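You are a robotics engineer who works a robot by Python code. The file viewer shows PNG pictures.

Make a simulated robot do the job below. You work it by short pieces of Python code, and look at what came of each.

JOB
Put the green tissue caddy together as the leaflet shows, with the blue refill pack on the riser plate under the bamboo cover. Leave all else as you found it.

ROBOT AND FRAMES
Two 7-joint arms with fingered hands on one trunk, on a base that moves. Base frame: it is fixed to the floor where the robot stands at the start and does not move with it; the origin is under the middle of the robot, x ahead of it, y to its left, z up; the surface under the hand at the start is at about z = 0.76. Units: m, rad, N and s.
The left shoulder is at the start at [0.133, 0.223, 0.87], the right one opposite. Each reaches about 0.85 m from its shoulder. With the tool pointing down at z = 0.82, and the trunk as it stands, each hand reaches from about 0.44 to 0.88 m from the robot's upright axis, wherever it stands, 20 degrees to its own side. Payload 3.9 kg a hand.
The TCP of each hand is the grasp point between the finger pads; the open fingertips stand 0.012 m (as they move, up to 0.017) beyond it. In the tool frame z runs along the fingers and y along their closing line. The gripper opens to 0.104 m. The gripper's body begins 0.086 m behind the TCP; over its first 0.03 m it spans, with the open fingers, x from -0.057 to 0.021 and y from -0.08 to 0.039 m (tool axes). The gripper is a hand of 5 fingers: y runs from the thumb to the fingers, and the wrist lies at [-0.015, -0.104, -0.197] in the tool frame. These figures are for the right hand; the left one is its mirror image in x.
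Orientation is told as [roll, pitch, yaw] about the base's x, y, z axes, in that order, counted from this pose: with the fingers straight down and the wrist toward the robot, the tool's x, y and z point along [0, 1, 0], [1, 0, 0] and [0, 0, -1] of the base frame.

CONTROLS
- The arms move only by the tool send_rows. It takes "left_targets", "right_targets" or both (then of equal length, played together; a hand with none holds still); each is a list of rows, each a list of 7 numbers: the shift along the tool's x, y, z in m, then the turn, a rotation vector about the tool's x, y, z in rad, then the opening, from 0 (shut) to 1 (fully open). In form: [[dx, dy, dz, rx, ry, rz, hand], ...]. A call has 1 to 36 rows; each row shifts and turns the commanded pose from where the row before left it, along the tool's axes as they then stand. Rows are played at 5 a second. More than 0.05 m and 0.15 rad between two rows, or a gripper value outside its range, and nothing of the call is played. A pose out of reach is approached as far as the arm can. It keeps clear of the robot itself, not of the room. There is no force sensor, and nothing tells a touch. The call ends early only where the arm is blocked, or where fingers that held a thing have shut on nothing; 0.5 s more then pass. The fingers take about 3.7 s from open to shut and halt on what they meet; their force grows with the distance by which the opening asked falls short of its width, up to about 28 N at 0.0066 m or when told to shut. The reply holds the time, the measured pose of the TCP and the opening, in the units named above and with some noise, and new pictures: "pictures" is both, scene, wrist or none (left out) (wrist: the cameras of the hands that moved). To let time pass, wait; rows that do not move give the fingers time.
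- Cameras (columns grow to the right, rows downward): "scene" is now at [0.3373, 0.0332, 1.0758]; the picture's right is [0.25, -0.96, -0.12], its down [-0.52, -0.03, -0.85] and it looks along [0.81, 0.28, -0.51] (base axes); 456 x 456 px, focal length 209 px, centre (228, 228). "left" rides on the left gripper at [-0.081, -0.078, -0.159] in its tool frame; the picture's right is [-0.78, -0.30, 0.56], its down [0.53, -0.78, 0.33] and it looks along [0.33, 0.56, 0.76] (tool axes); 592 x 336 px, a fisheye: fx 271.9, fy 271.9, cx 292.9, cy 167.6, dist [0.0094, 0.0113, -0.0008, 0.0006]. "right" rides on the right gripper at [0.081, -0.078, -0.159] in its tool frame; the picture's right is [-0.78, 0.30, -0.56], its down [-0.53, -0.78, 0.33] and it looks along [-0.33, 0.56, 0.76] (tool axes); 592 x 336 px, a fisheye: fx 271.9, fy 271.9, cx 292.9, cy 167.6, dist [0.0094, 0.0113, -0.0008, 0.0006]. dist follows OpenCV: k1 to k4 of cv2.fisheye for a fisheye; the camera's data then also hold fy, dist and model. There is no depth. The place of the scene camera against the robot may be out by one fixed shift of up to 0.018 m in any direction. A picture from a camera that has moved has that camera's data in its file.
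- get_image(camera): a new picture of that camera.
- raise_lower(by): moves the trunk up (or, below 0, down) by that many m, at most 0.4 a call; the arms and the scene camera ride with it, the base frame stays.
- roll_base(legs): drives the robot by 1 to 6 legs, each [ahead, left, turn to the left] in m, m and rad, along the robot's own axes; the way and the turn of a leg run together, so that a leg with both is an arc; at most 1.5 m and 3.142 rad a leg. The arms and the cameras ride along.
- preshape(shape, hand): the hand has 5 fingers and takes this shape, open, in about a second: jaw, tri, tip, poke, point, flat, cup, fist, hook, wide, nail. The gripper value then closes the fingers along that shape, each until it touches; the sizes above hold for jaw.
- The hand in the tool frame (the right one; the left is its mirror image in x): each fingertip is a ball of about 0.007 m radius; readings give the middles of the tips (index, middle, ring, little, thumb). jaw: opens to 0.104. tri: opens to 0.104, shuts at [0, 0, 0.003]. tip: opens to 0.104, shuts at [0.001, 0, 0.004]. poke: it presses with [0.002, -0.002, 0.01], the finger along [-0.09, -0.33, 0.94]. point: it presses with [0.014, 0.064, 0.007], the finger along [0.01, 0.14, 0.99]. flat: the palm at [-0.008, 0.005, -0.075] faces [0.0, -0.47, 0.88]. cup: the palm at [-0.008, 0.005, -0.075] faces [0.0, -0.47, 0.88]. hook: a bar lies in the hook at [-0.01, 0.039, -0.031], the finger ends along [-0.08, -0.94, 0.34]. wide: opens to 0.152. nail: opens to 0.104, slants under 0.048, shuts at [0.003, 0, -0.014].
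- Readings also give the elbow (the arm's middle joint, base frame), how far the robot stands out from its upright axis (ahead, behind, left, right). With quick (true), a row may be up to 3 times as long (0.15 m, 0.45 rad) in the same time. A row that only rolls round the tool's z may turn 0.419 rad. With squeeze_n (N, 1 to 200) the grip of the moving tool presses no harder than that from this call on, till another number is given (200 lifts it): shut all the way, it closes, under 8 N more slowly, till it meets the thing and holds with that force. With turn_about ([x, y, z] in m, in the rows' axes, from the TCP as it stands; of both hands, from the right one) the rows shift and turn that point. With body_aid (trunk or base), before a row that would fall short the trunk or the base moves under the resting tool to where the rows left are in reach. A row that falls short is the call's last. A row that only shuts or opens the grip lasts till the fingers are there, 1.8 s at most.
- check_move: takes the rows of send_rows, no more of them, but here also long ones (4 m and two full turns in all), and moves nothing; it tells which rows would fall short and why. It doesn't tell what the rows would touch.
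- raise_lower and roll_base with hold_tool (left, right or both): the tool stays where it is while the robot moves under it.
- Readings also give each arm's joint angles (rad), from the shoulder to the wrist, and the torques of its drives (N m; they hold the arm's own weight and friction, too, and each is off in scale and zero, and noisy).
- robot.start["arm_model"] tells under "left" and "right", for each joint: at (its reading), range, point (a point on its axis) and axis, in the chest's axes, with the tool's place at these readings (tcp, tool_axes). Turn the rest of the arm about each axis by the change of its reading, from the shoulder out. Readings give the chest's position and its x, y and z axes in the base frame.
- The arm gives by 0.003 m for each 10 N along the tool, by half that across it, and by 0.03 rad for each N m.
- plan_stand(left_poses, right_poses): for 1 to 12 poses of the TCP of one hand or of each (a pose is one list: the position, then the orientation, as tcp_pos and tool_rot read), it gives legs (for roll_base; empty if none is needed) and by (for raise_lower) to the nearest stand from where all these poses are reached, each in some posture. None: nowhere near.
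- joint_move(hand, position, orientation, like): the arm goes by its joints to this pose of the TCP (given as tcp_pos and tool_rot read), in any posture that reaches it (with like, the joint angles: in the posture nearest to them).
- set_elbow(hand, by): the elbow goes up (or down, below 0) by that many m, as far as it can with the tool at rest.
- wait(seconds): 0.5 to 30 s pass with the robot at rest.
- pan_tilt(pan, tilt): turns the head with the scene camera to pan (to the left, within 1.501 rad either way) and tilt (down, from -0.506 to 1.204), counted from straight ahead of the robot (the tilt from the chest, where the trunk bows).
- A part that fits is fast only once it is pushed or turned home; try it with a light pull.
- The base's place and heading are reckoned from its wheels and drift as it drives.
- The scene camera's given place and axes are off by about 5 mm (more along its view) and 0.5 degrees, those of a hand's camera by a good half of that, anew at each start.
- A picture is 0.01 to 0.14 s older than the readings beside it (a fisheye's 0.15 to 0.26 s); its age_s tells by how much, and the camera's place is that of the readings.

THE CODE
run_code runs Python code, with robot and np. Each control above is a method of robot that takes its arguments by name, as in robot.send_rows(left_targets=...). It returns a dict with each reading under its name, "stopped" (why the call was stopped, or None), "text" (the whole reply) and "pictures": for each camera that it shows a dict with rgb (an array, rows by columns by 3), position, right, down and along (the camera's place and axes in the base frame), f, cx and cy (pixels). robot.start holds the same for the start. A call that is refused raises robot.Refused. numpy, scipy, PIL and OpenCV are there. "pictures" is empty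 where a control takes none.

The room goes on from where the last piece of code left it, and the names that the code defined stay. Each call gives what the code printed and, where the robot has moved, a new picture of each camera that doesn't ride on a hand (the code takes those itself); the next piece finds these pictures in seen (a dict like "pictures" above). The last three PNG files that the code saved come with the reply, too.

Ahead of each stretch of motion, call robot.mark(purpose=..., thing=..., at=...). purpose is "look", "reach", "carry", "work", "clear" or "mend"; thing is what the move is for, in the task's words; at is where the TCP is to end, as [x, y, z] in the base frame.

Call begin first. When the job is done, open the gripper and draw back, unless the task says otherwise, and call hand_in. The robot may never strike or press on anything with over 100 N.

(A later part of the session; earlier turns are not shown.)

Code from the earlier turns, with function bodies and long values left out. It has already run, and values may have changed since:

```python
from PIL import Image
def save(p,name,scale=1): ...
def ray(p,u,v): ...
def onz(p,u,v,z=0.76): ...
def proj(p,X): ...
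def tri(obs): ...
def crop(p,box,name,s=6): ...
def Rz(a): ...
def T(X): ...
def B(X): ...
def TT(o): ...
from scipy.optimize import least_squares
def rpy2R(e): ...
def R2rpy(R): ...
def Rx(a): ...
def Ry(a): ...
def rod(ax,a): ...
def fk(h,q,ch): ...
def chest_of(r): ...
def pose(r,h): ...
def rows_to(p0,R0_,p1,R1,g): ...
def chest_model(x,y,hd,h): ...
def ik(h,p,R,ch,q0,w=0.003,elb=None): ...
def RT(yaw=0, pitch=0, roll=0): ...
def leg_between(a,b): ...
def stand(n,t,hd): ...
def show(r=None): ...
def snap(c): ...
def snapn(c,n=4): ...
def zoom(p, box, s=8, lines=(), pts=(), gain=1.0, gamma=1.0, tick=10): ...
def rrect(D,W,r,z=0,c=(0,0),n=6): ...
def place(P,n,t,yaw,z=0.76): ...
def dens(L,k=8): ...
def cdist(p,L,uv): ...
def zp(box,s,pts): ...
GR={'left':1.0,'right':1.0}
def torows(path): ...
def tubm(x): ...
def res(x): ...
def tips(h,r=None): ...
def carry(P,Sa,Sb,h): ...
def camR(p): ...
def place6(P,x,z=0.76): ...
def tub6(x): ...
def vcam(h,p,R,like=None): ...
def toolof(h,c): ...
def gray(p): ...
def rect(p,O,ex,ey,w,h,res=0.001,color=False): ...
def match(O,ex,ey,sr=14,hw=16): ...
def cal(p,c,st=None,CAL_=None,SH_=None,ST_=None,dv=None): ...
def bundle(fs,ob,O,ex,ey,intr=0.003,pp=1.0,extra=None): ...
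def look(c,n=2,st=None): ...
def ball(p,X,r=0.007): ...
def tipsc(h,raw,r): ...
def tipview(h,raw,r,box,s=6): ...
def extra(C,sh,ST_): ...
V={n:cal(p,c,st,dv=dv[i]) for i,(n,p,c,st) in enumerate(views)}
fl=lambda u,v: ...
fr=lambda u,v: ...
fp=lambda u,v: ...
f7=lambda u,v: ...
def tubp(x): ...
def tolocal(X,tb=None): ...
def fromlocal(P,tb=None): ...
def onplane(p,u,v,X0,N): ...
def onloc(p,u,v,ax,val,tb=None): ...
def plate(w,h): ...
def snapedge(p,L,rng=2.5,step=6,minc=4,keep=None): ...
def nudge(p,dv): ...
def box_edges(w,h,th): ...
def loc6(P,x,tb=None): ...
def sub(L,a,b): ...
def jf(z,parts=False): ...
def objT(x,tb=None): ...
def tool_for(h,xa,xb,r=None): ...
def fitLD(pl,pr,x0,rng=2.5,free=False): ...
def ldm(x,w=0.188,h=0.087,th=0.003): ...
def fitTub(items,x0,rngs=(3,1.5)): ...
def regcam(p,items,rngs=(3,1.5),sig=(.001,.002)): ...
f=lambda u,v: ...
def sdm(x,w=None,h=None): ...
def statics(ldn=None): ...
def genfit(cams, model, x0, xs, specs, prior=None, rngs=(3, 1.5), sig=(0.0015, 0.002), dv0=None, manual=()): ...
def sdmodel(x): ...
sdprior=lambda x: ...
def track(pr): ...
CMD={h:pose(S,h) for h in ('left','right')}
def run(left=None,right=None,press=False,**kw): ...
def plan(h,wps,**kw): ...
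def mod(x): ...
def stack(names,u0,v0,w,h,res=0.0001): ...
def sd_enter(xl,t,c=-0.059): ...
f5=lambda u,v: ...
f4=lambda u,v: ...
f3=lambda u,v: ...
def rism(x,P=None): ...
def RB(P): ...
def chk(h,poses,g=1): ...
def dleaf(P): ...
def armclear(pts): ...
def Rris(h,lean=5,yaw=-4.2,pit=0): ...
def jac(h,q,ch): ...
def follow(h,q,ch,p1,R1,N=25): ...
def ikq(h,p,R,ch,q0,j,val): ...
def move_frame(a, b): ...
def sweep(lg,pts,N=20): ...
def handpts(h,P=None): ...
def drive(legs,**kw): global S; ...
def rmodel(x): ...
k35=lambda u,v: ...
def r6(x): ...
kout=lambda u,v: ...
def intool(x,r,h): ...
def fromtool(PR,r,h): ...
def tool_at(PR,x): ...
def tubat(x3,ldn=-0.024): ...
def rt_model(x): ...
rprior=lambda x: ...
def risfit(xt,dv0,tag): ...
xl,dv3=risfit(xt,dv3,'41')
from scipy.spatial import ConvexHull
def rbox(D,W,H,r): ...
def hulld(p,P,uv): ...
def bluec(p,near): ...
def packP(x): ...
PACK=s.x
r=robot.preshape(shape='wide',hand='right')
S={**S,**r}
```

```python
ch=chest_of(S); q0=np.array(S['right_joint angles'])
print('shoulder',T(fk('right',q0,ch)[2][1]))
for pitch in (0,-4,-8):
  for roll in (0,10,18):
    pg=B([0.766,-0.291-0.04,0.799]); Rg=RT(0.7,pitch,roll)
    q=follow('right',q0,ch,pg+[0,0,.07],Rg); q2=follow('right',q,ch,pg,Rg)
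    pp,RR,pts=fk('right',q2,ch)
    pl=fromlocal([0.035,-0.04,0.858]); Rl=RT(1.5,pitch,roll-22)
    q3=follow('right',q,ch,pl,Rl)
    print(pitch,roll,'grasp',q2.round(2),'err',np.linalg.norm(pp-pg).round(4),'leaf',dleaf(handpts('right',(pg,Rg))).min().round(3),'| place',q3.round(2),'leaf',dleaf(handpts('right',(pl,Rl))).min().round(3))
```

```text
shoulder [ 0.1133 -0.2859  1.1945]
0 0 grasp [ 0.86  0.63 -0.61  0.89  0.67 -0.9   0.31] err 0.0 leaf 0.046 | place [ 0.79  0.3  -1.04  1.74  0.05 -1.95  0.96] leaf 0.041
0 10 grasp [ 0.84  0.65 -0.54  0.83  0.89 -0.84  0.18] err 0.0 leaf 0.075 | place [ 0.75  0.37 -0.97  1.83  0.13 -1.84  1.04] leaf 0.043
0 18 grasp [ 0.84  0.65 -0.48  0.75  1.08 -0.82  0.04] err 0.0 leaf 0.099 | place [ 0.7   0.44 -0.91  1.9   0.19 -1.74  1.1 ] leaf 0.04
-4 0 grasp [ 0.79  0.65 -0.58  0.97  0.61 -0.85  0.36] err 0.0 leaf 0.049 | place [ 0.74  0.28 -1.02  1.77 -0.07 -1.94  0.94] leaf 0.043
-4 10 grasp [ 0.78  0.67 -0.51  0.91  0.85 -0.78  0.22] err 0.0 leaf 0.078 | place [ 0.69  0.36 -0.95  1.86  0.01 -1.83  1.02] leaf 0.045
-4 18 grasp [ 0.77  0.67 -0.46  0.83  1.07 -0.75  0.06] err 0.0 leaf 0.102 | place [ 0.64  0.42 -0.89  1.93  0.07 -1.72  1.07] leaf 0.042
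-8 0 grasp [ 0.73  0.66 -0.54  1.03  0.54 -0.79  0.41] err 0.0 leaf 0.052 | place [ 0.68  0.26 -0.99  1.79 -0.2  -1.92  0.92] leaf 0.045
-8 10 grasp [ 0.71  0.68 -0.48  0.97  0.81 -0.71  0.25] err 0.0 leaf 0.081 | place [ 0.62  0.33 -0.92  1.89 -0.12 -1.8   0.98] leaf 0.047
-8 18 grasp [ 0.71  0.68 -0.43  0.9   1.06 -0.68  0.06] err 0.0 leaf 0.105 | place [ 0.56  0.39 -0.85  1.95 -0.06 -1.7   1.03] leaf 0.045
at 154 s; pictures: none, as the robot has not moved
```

```python
pg=B([0.766,-0.333,0.801]); Rg=RT(0.7,0,17)
robot.mark(purpose='reach',thing='blue refill pack',at=[float(v) for v in pg])
r=robot.preshape(shape='tri',hand='right'); S={**S,**r}; GR['right']=1.0
pre=pg-Rg[:,2]*0.05
path=plan('right',[(B([0.60,-0.29,0.915]),RT(28,0,10),1.0,0.035),(pre-Rg[:,2]*0.025-B([0.02,0,0]),Rg,1.0,0.035),(pre,Rg,1.0,0.015)],sm=3)
print(len(path),[round(float(dleaf(handpts('right',(p,R))).min()),3) for p,R,g in path])
if min(dleaf(handpts('right',(p,R))).min() for p,R,g in path)>0.035:
    run(right=path)
    V['R46']=look('right',2); V['P46']=look('scene',2)
    zoom(V['R46'],(0,0,592,336),2,tick=50).save('a.png')
```

```text
18 [0.073, 0.07, 0.061, 0.048, 0.033, 0.018, 0.025, 0.046, 0.044, 0.061, 0.087, 0.12, 0.155, 0.145, 0.133, 0.124, 0.12, 0.118]
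at 155 s; pictures: scene
```

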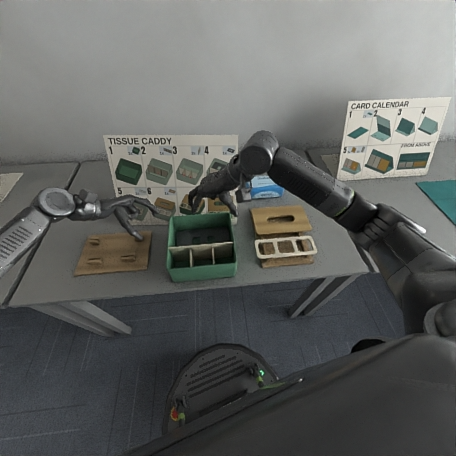

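```python
path=plan('right',[(B([0.565,-0.28,0.92]),RT(32,0,10),1.0,0.035),(pre-Rg[:,2]*0.025-B([0.02,0,0]),Rg,1.0,0.035),(pre,Rg,1.0,0.015)],sm=3)
print(len(path),[round(float(dleaf(handpts('right',(p,R))).min()),3) for p,R,g in path])
if min(dleaf(handpts('right',(p,R))).min() for p,R,g in path)>0.035:
    run(right=path)
    V['R46']=look('right',2); V['P46']=look('scene',2)
    zoom(V['R46'],(0,0,592,336),2,tick=50).save('a.png')
```

```text
19 [0.073, 0.071, 0.065, 0.055, 0.044, 0.034, 0.034, 0.065, 0.062, 0.062, 0.073, 0.097, 0.128, 0.161, 0.144, 0.132, 0.124, 0.12, 0.118]
at 155 s; pictures: none, as the robot has not moved
```

```python
path=plan('right',[(B([0.55,-0.275,0.925]),RT(34,0,10),1.0,0.035),(pre-Rg[:,2]*0.025-B([0.02,0,0]),Rg,1.0,0.035),(pre,Rg,1.0,0.015)],sm=3)
print(len(path),[round(float(dleaf(handpts('right',(p,R))).min()),3) for p,R,g in path])
if min(dleaf(handpts('right',(p,R))).min() for p,R,g in path)>0.035:
    run(right=path)
    V['R46']=look('right',2); V['P46']=look('scene',2)
    zoom(V['R46'],(0,0,592,336),2,tick=50).save('a.png')
```

```text
19 [0.073, 0.071, 0.066, 0.058, 0.049, 0.041, 0.045, 0.073, 0.071, 0.066, 0.073, 0.095, 0.126, 0.16, 0.145, 0.132, 0.124, 0.12, 0.118]
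t 159.3 stopped None
left tcp(T) [0.5455 0.1244 0.8726] rpy(T) [-34.72   0.11 -19.92] w 0.0833 q [1.038, 0.541, -1.129, 1.241, 1.717, -0.901, -0.04] elb [0.1949 0.3607 1.05  ]
right tcp(T) [ 0.7669 -0.3471  0.849 ] rpy(T) [17.02 -0.17  0.65] w 0.1037 q [0.859, 0.752, -0.513, 0.897, 1.082, -0.913, 0.138] elb [ 0.3578 -0.443   1.041 ]
base [ 0.037  -0.0774] 15.43 trunk [-0.31, 0.082] out [0.701, 0.361, 0.454, 0.547]
right meas-cmd mm [0.7 0.5 0.2] deg [ 0.02 -0.17 -0.05]
at 159 s; pictures: scene, a.png
```

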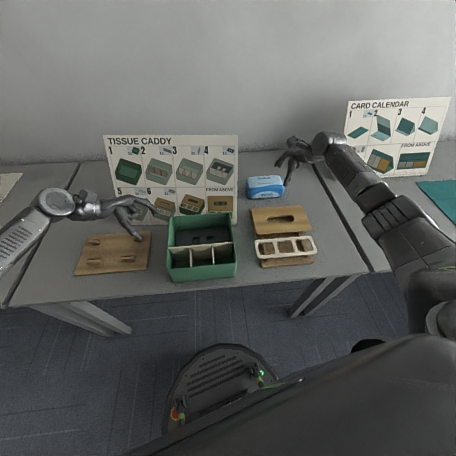

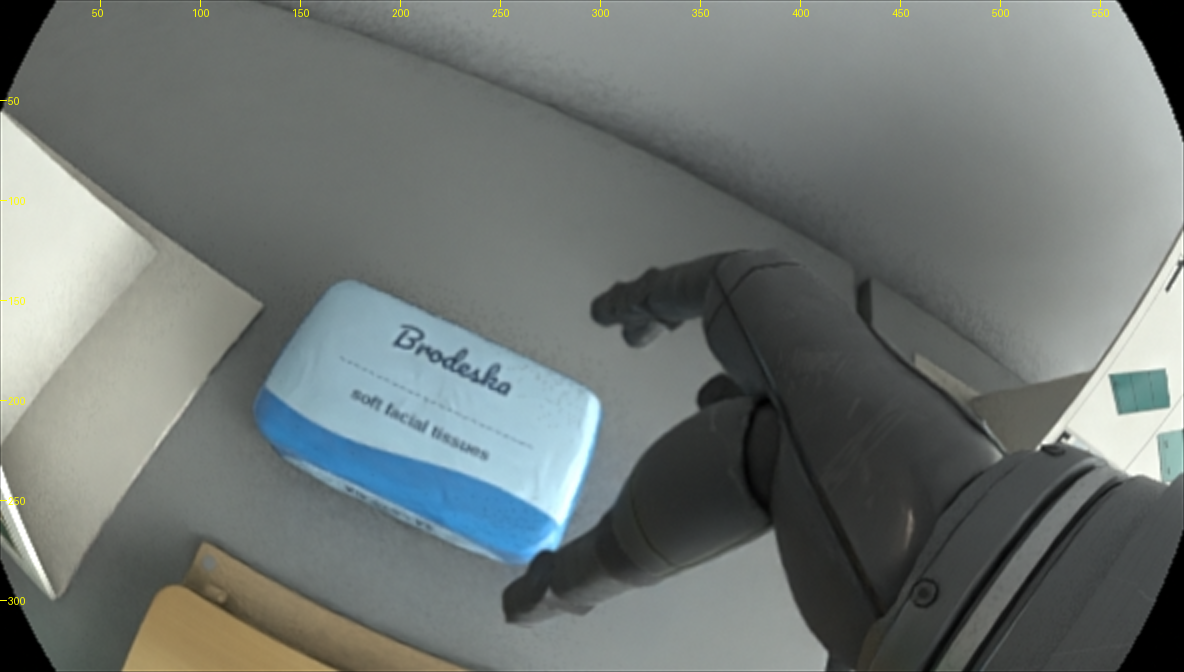

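```python
p=V['R46']
uv=bluec(p,np.array([215,210])); uv=uv[~((uv[:,0]>255)&(uv[:,1]>268))]
us=bluec(V['P46'],np.array([265,187]))
P0=PACK+np.r_[.002,.003,0,0,0,0,0]
print('before',hulld(p,packP(P0),uv).mean(),hulld(p,packP(P0),uv).std())
f=lambda x:np.r_[(hulld(p,packP(x),uv)-0.5),(hulld(V['P46'],packP(x),us)-0.3)*.5,(x-P0)/[.004,.004,3,.003,.003,.0007,.003]]
s=least_squares(f,P0,x_scale=[.01,.01,5,.01,.01,.01,.01]); print(s.x.round(4),np.std(s.fun)); PACK2=s.x
def hullline(p,P):
    h=ConvexHull(proj(p,P)); v=P[h.vertices]; return np.vstack([v,v[:1]])
tp=(np.array(S['right_fingertips'])@Rg.T+pg)[[0,1,4]]
zoom(p,(100,110,360,330),4,lines=[hullline(p,packP(PACK2)),(hullline(p,packP(P0)),'lime')],pts=list(tips('right'))+list(tp)).save('a.png')
print(T(tp),S['right_fingertips'])
zoom(V['P46'],(230,160,340,280),8,lines=[hullline(V['P46'],packP(PACK2))]).save('b.png')
```

```text
before -0.15359935939226177 3.0456079543638124
[ 0.7705 -0.2908  0.4686  0.0904  0.1504  0.0525  0.0196] 0.6152460112749595
[[ 0.8237 -0.3232  0.8005]
 [ 0.8256 -0.3398  0.794 ]
 [ 0.7068 -0.3327  0.7995]] [[0.0086, 0.0578, 0.0031], [-0.0092, 0.0595, 0.0045], [-0.0241, -0.0065, -0.0549], [-0.036, -0.0079, -0.0619], [0.0006, -0.0592, 0.0017]]
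at 159 s; pictures: a.png, b.png
```

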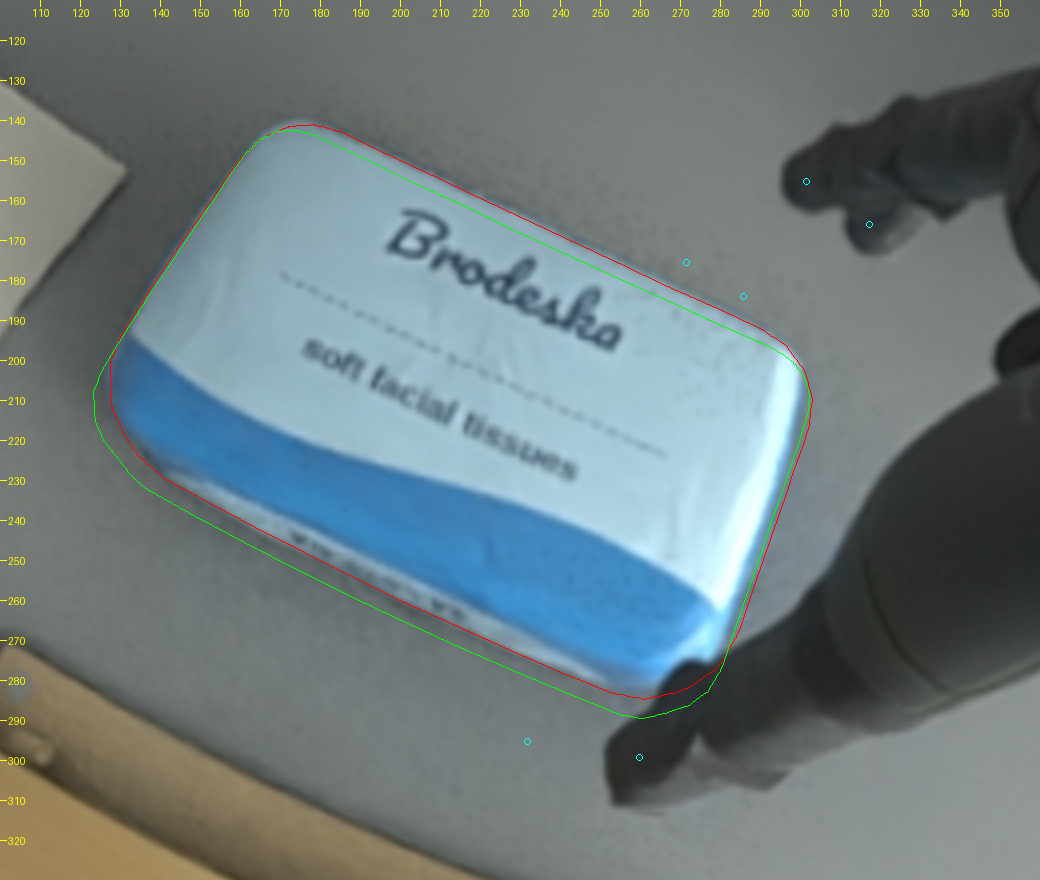

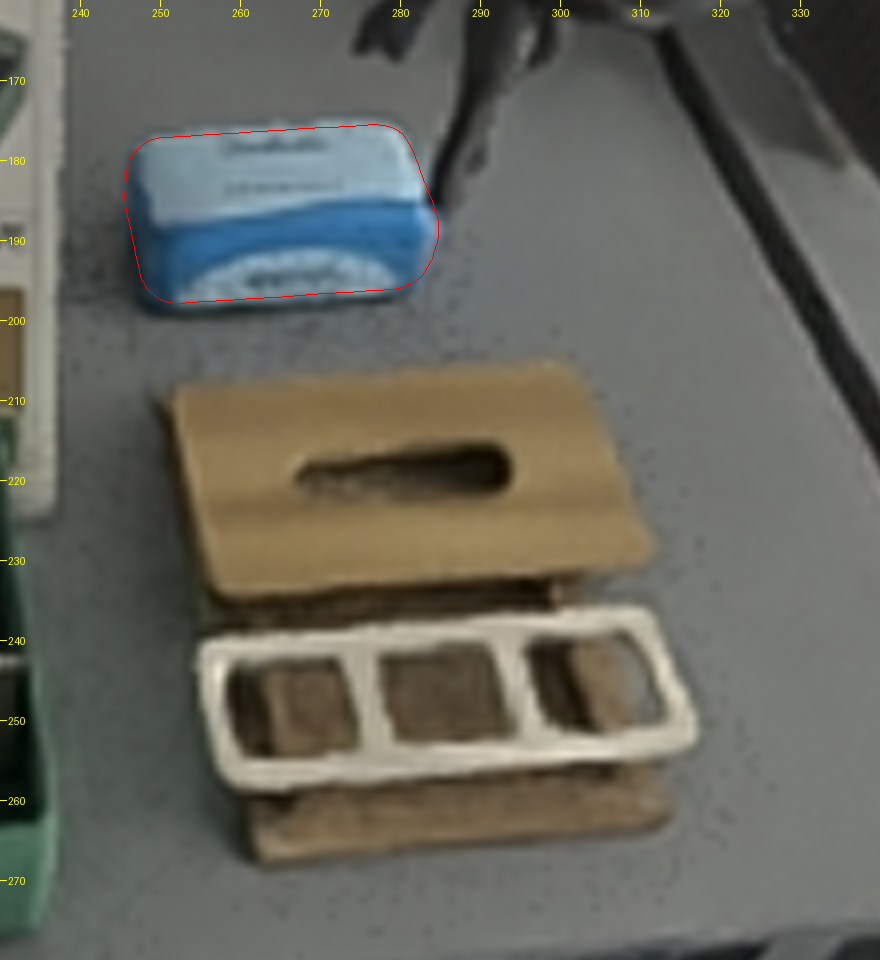

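```python
for u in zp((100,110),4,[(280,272),(665,453)]): print(T(onz(p,*u,0.8136)))
c=np.mean([T(onz(p,*u,0.8136)) for u in zp((100,110),4,[(280,272),(665,453)])],0); print(c)
if abs(c[0]-0.769)<0.003:
    pg=B([(c[0]+0.769)/2,-0.331,0.798]); Rg=RT(0.0,0,17)
    path=plan('right',[(pg-Rg[:,2]*0.03,Rg,1.0,0.012),(pg,Rg,1.0,0.012)],sm=2)
    run(right=path)
    V['R47']=look('right',1)
    zoom(V['R47'],(80,60,400,336),3,tick=20,pts=list(tips('right'))).save('a.png')
```

```text
[ 0.7703 -0.2448  0.8136]
[ 0.7716 -0.3348  0.8136]
[ 0.771  -0.2898  0.8136]
t 161.1 stopped None
left tcp(T) [0.5455 0.1244 0.8726] rpy(T) [-34.72   0.11 -19.92] w 0.0833 q [1.038, 0.541, -1.129, 1.241, 1.717, -0.901, -0.04] elb [0.1949 0.3607 1.05  ]
right tcp(T) [ 0.7698 -0.3295  0.7977] rpy(T) [17.07 -0.17  0.07] w 0.1037 q [0.846, 0.658, -0.517, 0.754, 1.072, -0.805, 0.072] elb [ 0.3638 -0.4151  1.0256]
base [ 0.037  -0.0774] 15.43 trunk [-0.31, 0.082] out [0.708, 0.361, 0.454, 0.534]
right meas-cmd mm [-0.2  1.5 -0.3] deg [ 0.07 -0.17  0.07]
at 161 s; pictures: scene, a.png
```

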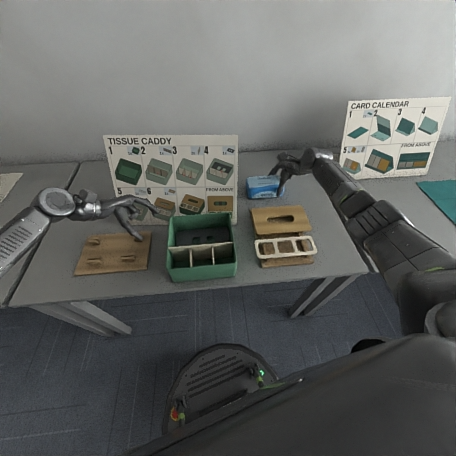

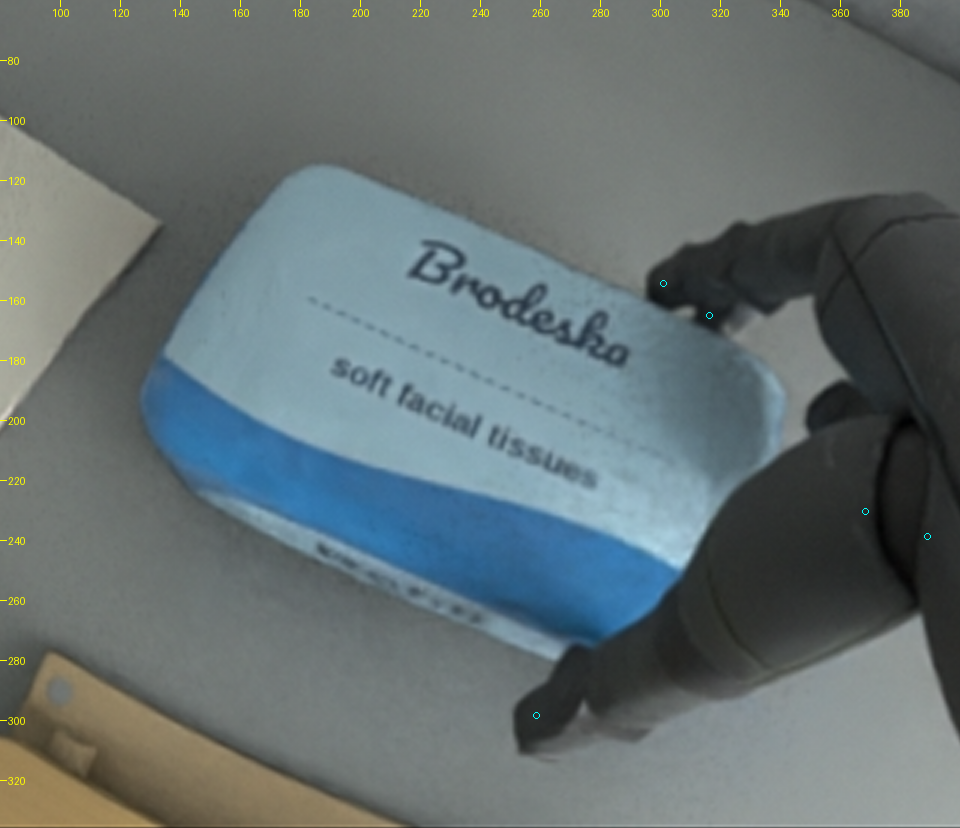

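```python
r=robot.send_rows(right_targets=[[0,0,0,0,0,0,0.6],[0,0,0,0,0,0,0.6]],squeeze_n=20); S={**S,**r}; GR['right']=0.6
show(); print(S['right_fingertips']); Sg=dict(S)
V['R48']=look('right',2)
zoom(V['R48'],(80,60,400,336),3,tick=20,pts=list(tips('right'))).save('a.png')
a=zp((100,110),4,[(280,272),(665,453)]); b=zp((80,60),3,[(308,298),(715,482)])
print(TT([(V['R46'],*a[0]),(V['R47'],*b[0])]))
```

```text
t 162.8 stopped None
left tcp(T) [0.5457 0.1245 0.8726] rpy(T) [-34.72   0.11 -19.92] w 0.0833 q [1.038, 0.541, -1.129, 1.243, 1.717, -0.901, -0.04] elb [0.1949 0.3607 1.05  ]
right tcp(T) [ 0.7699 -0.3294  0.7977] rpy(T) [17.07 -0.06  0.19] w 0.0707 q [0.846, 0.658, -0.517, 0.754, 1.07, -0.805, 0.072] elb [ 0.3624 -0.4163  1.0287]
base [ 0.037  -0.0774] 15.43 trunk [-0.31, 0.082] out [0.704, 0.361, 0.454, 0.533]
[[0.0088, 0.0443, 0.0032], [-0.0095, 0.0432, 0.0039], [-0.0243, -0.0067, -0.0608], [-0.0358, -0.0083, -0.068], [-0.0002, -0.0419, 0.0026]]
(array([ 0.7706, -0.2449,  0.8127]), [[0.4, 0.3], [-0.5, -0.4]])
at 163 s; pictures: scene, a.png
```

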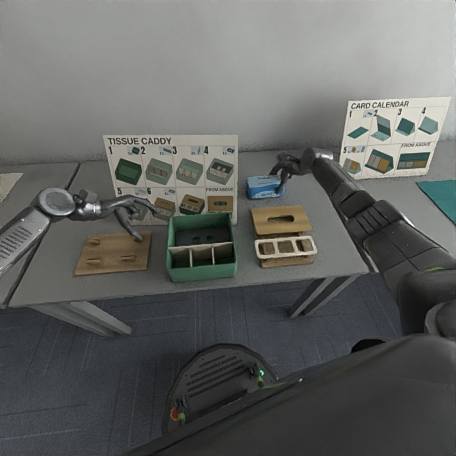

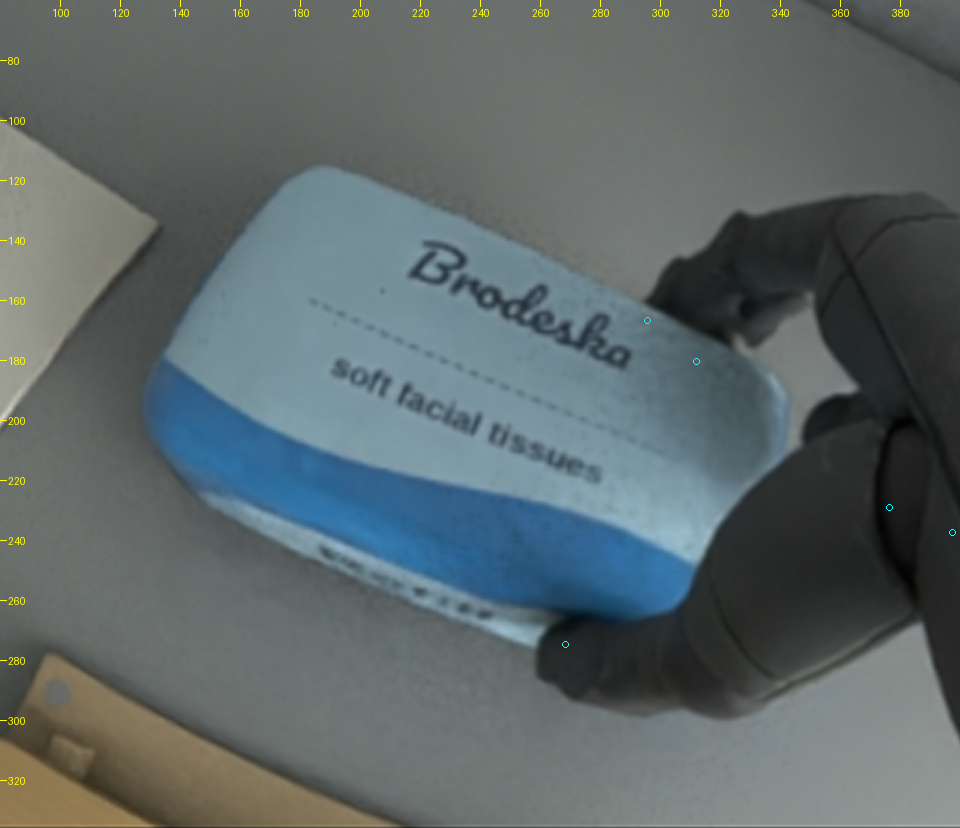

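```python
pl=fromlocal([0.035,-0.04,0.83])
robot.mark(purpose='carry',thing='blue refill pack',at=[float(v) for v in pl])
p0,R0c=CMD['right']
path=plan('right',[(p0+[0,0,0.025],None,None,0.012),(B([0.745,-0.335,0.885]),None,None,0.025),(B([0.66,-0.335,0.92]),None,None,0.03)],sm=2.5)
run(right=path)
print(S['right_fingertips'])
V['R49']=look('right',2)
zoom(V['R49'],(0,0,592,336),2,tick=50,pts=list(tips('right'))).save('a.png')
```

```text
t 165.6 stopped None
left tcp(T) [0.5457 0.1242 0.8726] rpy(T) [-34.72   0.11 -19.92] w 0.0833 q [1.038, 0.539, -1.129, 1.237, 1.717, -0.901, -0.042] elb [0.1949 0.3607 1.05  ]
right tcp(T) [ 0.6592 -0.3356  0.9205] rpy(T) [16.9   0.17  0.13] w 0.0703 q [0.557, 1.089, -0.429, 1.613, 1.061, -1.037, 0.623] elb [ 0.2822 -0.5328  1.0674]
base [ 0.037  -0.0774] 15.43 trunk [-0.31, 0.082] out [0.623, 0.361, 0.453, 0.583]
right meas-cmd mm [-0.8 -0.6  0.5] deg [-0.12  0.23  0.11]
[[0.0088, 0.0443, 0.0032], [-0.008, 0.0435, 0.0039], [-0.027, -0.0041, -0.0657], [-0.0368, -0.0062, -0.0715], [-0.0002, -0.0419, 0.0026]]
at 166 s; pictures: scene, a.png
```

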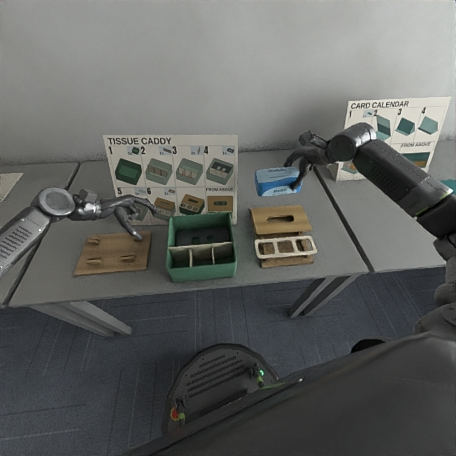

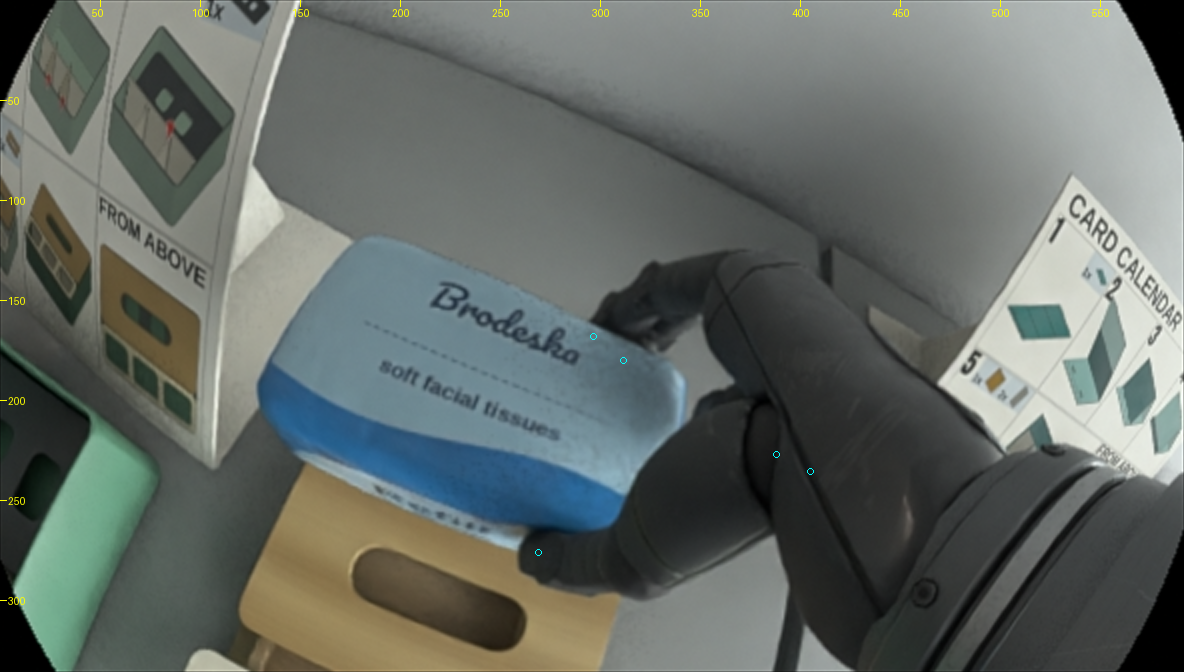

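```python
PKt=(packP(np.r_[0.7705,-0.290,0.5,0.088,0.147,0.052,0.013])-pose(Sg,'right')[0])@pose(Sg,'right')[1]
ph=fromlocal([0.033,-0.040,0.908]); Rh=RT(1.3,0,13)
path=plan('right',[(B([0.55,-0.29,0.93]),RT(1,0,17),None,0.035),(ph+B([0,-0.025,0.017]),RT(1.3,0,15),None,0.035),(ph,Rh,None,0.015)],sm=3)
dl=[round(float(dleaf(np.vstack([handpts('right',(p,R)),PKt@R.T+p])).min()),3) for p,R,g in path]
print(dl,[round(float((PKt@R.T+p)[:,2].min()),3) for p,R,g in path])
if min(dl)>0.035:
    run(right=path)
    print(S['right_fingertips'])
    V['R50']=look('right',2); V['L50']=look('left',2)
    zoom(V['R50'],(0,0,592,336),2,tick=50,pts=list(tips('right')),lines=list(statics().values())).save('a.png')
    zoom(V['L50'],(260,0,592,336),3,tick=20,pts=list(tips('right')),lines=list(statics().values())).save('b.png')
```

```text
[0.045, 0.043, 0.038, 0.037, 0.05, 0.064, 0.077, 0.066, 0.068, 0.063, 0.06, 0.061, 0.06, 0.059, 0.059] [0.884, 0.885, 0.886, 0.889, 0.891, 0.892, 0.892, 0.891, 0.889, 0.888, 0.885, 0.879, 0.872, 0.867, 0.865]
t 169.4 stopped None
left tcp(T) [0.5461 0.1259 0.8728] rpy(T) [-34.84   0.06 -19.86] w 0.0833 q [1.038, 0.539, -1.129, 1.239, 1.717, -0.901, -0.042] elb [0.1949 0.3607 1.05  ]
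right tcp(T) [ 0.5277 -0.0716  0.9084] rpy(T) [13.06  0.06  1.16] w 0.0702 q [0.684, 0.59, -0.787, 2.068, 0.405, -1.587, 1.236] elb [ 0.3357 -0.4005  0.983 ]
base [ 0.037  -0.0774] 15.43 trunk [-0.31, 0.082] out [0.623, 0.361, 0.454, 0.471]
right meas-cmd mm [0.3 0.7 0.4] deg [ 0.06  0.06 -0.14]
[[0.0088, 0.0443, 0.0032], [-0.008, 0.0435, 0.0039], [-0.027, -0.0041, -0.0657], [-0.0368, -0.0062, -0.0715], [-0.0002, -0.0419, 0.0026]]
at 169 s; pictures: scene, a.png, b.png
```

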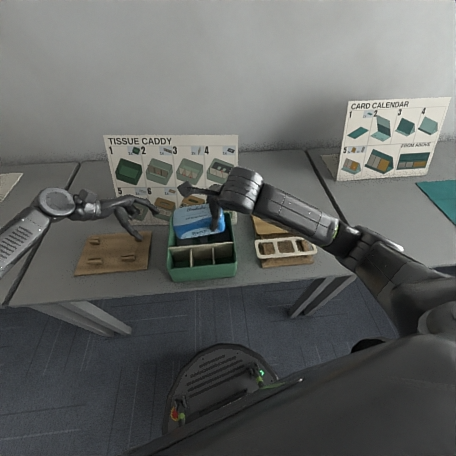

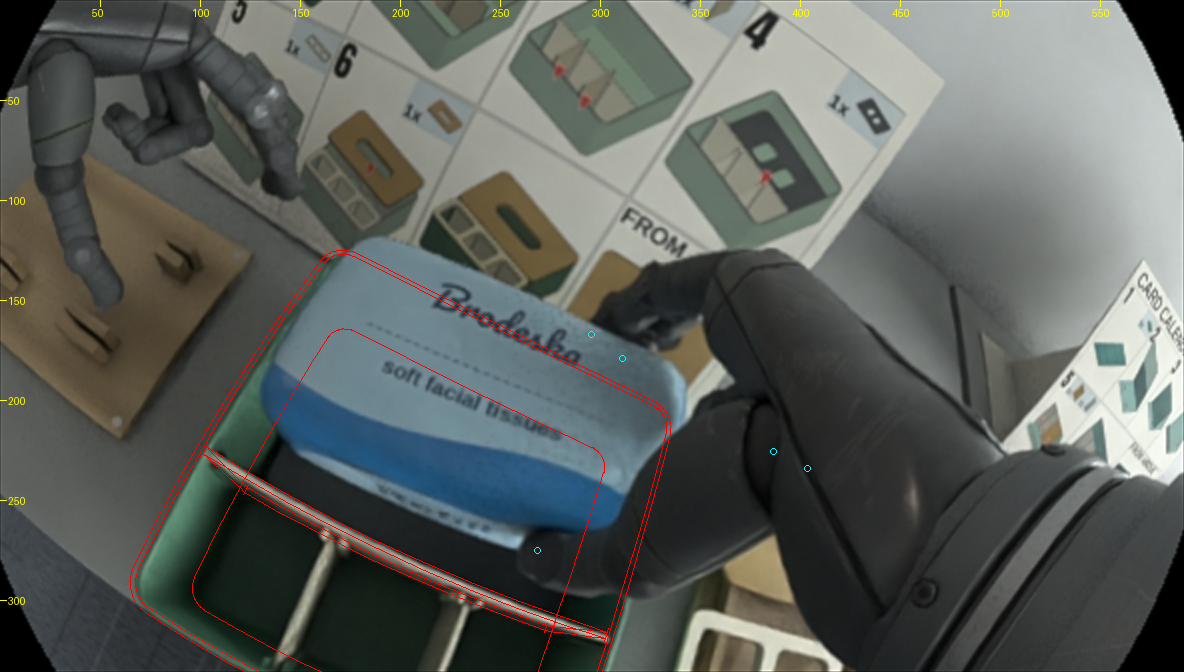

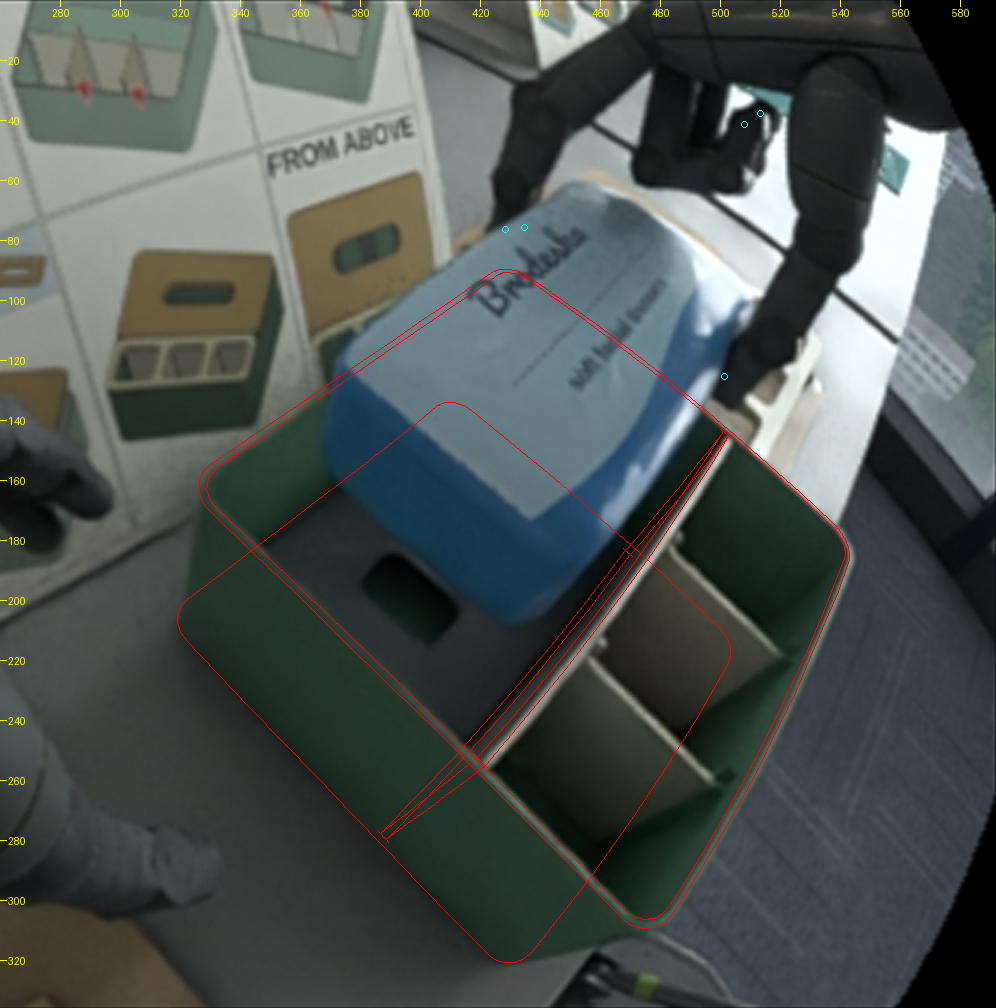

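```python
print(dv3)
Ln=nudge(V['L50'],dv3[:6]); Rn=nudge(V['R50'],dv3[6:12])
zoom(Ln,(400,0,580,160),6,tick=10,pts=list(tips('right')),gamma=0.6).save('a.png')
zoom(Rn,(240,110,400,310),5,tick=10,pts=list(tips('right')),gamma=0.6).save('b.png')
```

```text
[ 0.0008  0.0021  0.0024  0.0003 -0.0011  0.     -0.0008 -0.0021  0.0009 -0.0007 -0.0001  0.0003]
at 169 s; pictures: a.png, b.png
```

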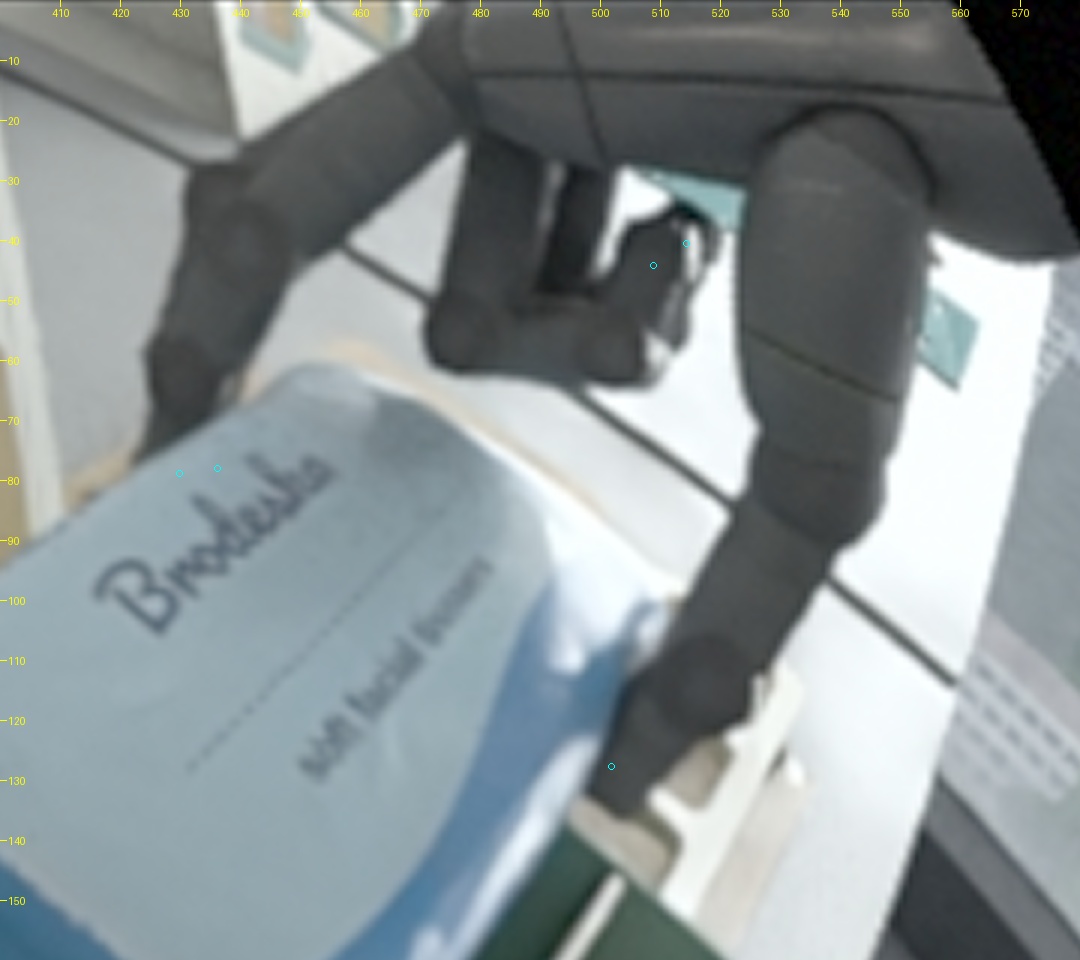

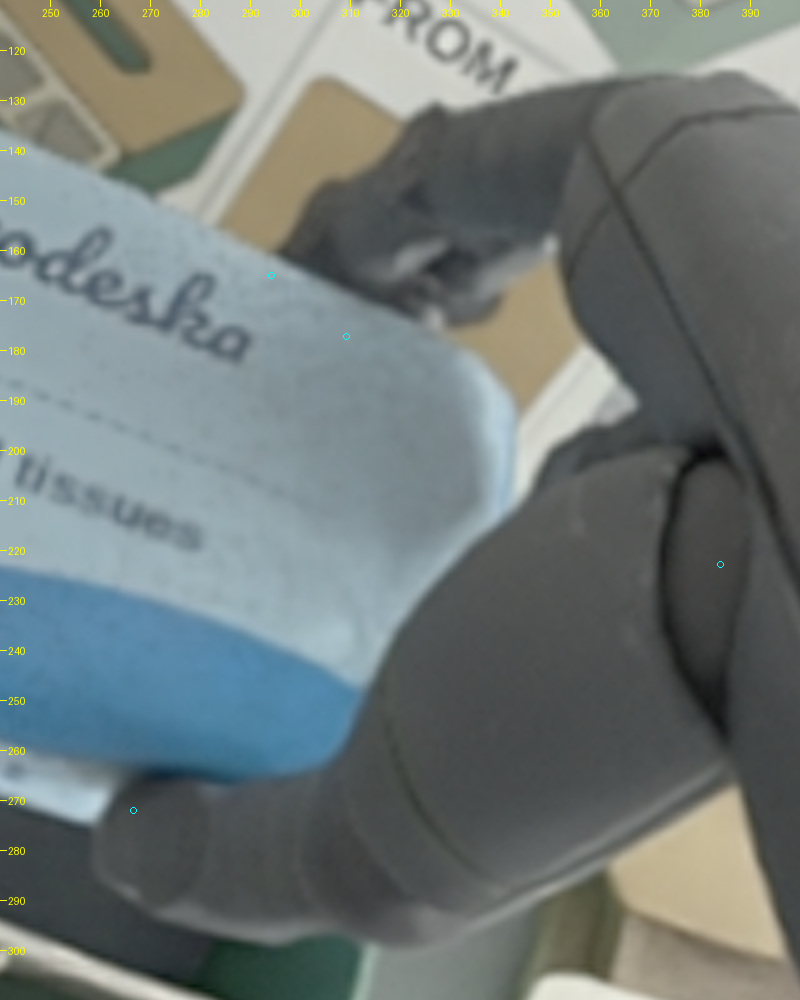

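```python
pt,Rt=pose(S,'right')
def prof(cam,uvs,x): return np.array([(onplane(cam,*u,pt+Rt[:,0]*x,Rt[:,0])-pt)@Rt for u in uvs])*1000
print('index outer\n',prof(Ln,zp((400,0),6,[(133,462),(148,420),(143,352),(165,310),(185,215),(190,168),(240,157),(410,55)]),0.0088).round(1))
print('thumb outer\n',prof(Ln,zp((400,0),6,[(600,812),(640,815),(650,785),(690,745),(745,715),(760,680),(830,560),(880,515),(900,400)]),0.0).round(1))
print('thumb inner\n',prof(Ln,zp((400,0),6,[(582,795),(620,690),(660,655),(735,510)]),0.0).round(1))
print('ring low\n',prof(Ln,zp((400,0),6,[(450,375),(630,387)]),-0.025).round(1))
# dashed line ends / text
zoom(Rn,(120,110,320,290),5,tick=10).save('a.png')
zoom(Ln,(360,50,530,215),6,tick=10).save('b.png')
```

```text
index outer
 [[  8.8  52.6   6.1]
 [  8.8  53.4  -1.9]
 [  8.8  59.2 -12. ]
 [  8.8  58.6 -20.5]
 [  8.8  61.9 -36.7]
 [  8.8  64.2 -44.2]
 [  8.8  57.  -49.9]
 [  8.8  38.1 -77.5]]
thumb outer
 [[  0.  -44.6  10. ]
 [  0.  -50.2   5.9]
 [  0.  -48.7   0.8]
 [  0.  -50.2  -8.7]
 [  0.  -54.6 -18.2]
 [  0.  -53.4 -24.2]
 [  0.  -52.1 -45.9]
 [  0.  -54.7 -56.1]
 [  0.  -48.5 -71.8]]
thumb inner
 [[  0.  -40.6   9.7]
 [  0.  -36.   -8.5]
 [ -0.  -38.2 -17.2]
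 [  0.  -36.  -43.1]]
ring low
 [[-25.   17.8 -30.3]
 [-25.  -10.4 -46.2]]
at 169 s; pictures: a.png, b.png
```

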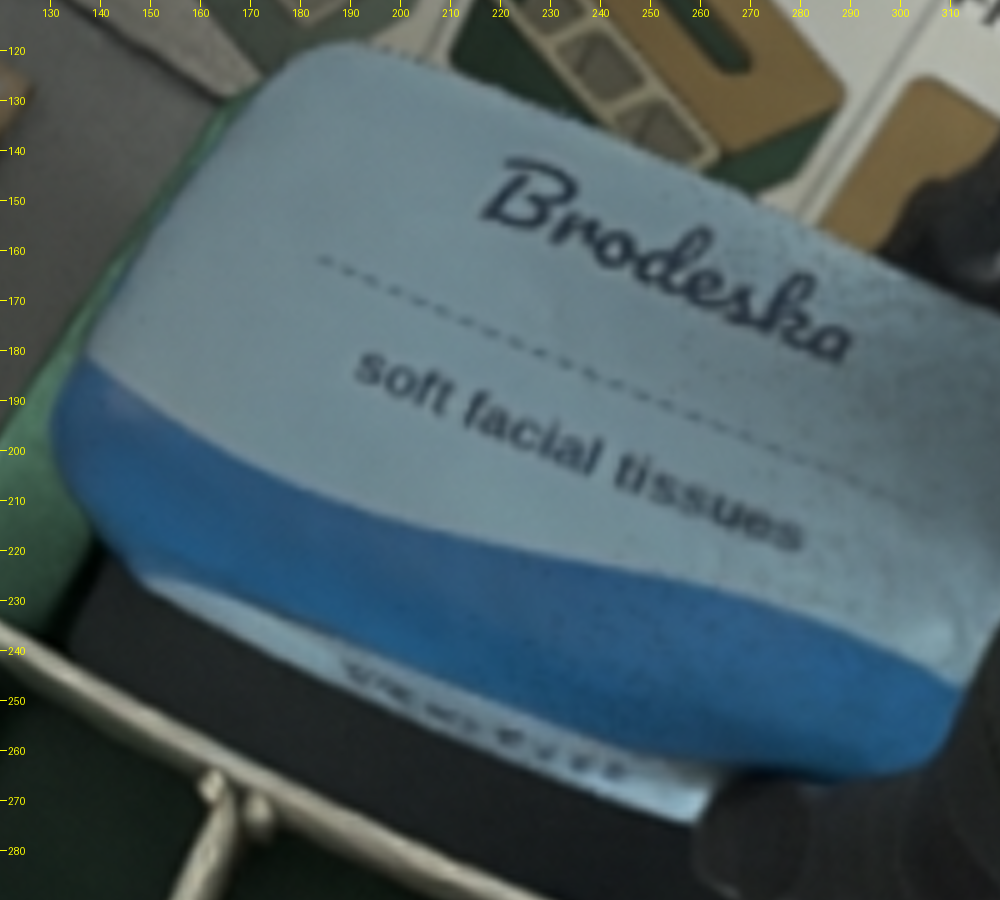

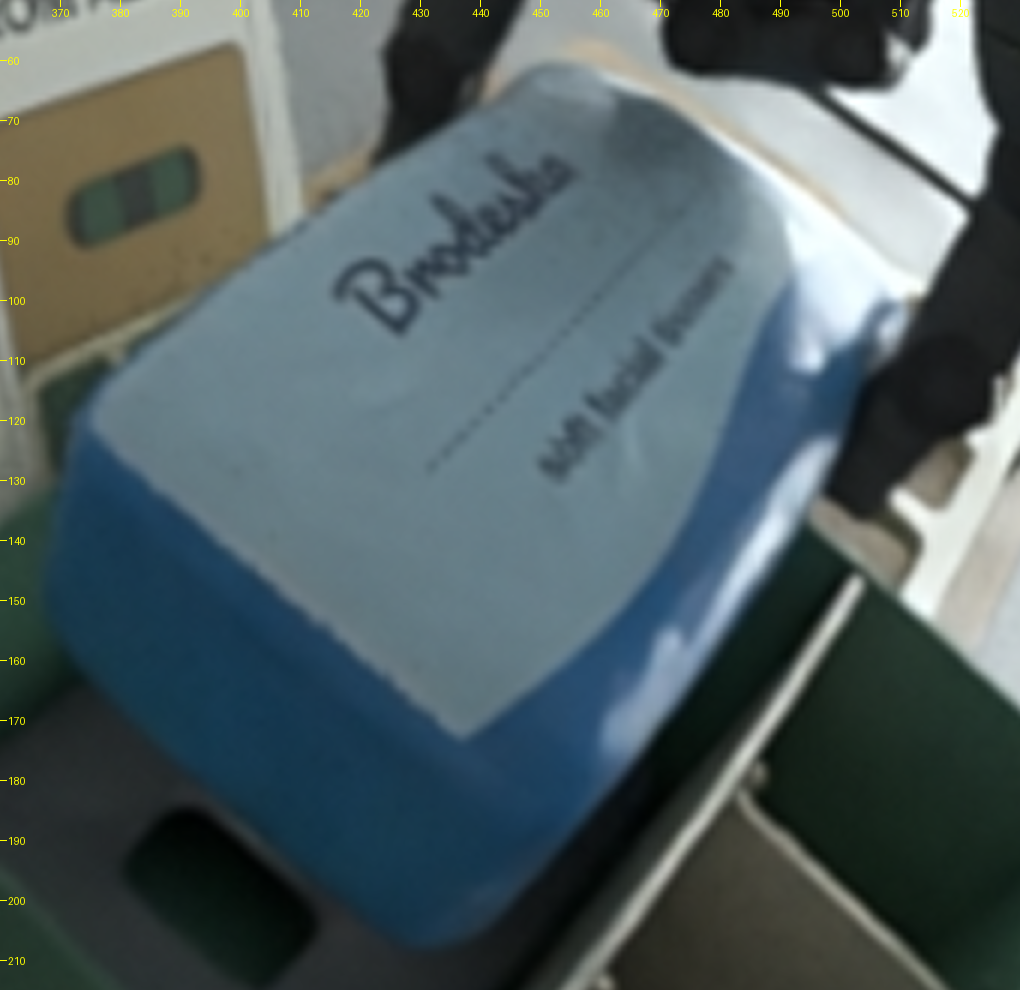

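```python
a=zp((120,110),5,[(320,260),(800,538),(483,210),(358,372)]); b=zp((360,50),6,[(428,470),(728,265),(392,333),(545,470)])
X=[tri([(Rn,*u),(Ln,*v)]) for u,v in zip(a,b)]
for x,e in X: print(tolocal(x),e)
print('rigid pred',tolocal(carry(B(np.array([[0.7706,-0.2449,0.8130]])),Sg,S,'right')))
PKnow=PKt@Rt.T+pt
zoom(Ln,(320,40,560,260),4,tick=20,lines=[hullline(Ln,PKnow)]+[(v,'yellow') for k,v in statics().items() if k!='bot']).save('a.png')
for roll in (-4,-6,-8):
    pl=fromlocal([0.0335,-0.022,0.861]); Rl=RT(1.4,0,roll); Q=tolocal(PKt@Rl.T+pl)
    print(roll,Q.min(0),Q.max(0),follow('right',S['right_joint angles'],chest_of(S),pl,Rl).round(2))
```

```text
[0.0349 0.0431 0.9149] [[0.9, -1.4], [0.8, 1.3]]
[ 0.0241 -0.0303  0.9258] [[0.5, -0.9], [0.4, 0.6]]
[0.0522 0.0266 0.917 ] [[0.8, -1.3], [0.6, 1.2]]
[0.023  0.0304 0.9166] [[1.5, -2.4], [1.3, 2.0]]
rigid pred [[0.0349 0.046  0.9178]]
-4 [-0.0099 -0.063   0.7908] [0.0786 0.0855 0.8848] [ 0.78  0.42 -1.01  1.87  0.23 -1.75  1.18]
-6 [-0.0099 -0.0634  0.7879] [0.0786 0.0843 0.8854] [ 0.8   0.41 -1.03  1.85  0.22 -1.77  1.17]
-8 [-0.0099 -0.0638  0.785 ] [0.0786 0.0829 0.886 ] [ 0.81  0.39 -1.04  1.84  0.22 -1.8   1.16]
at 169 s; pictures: a.png
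```

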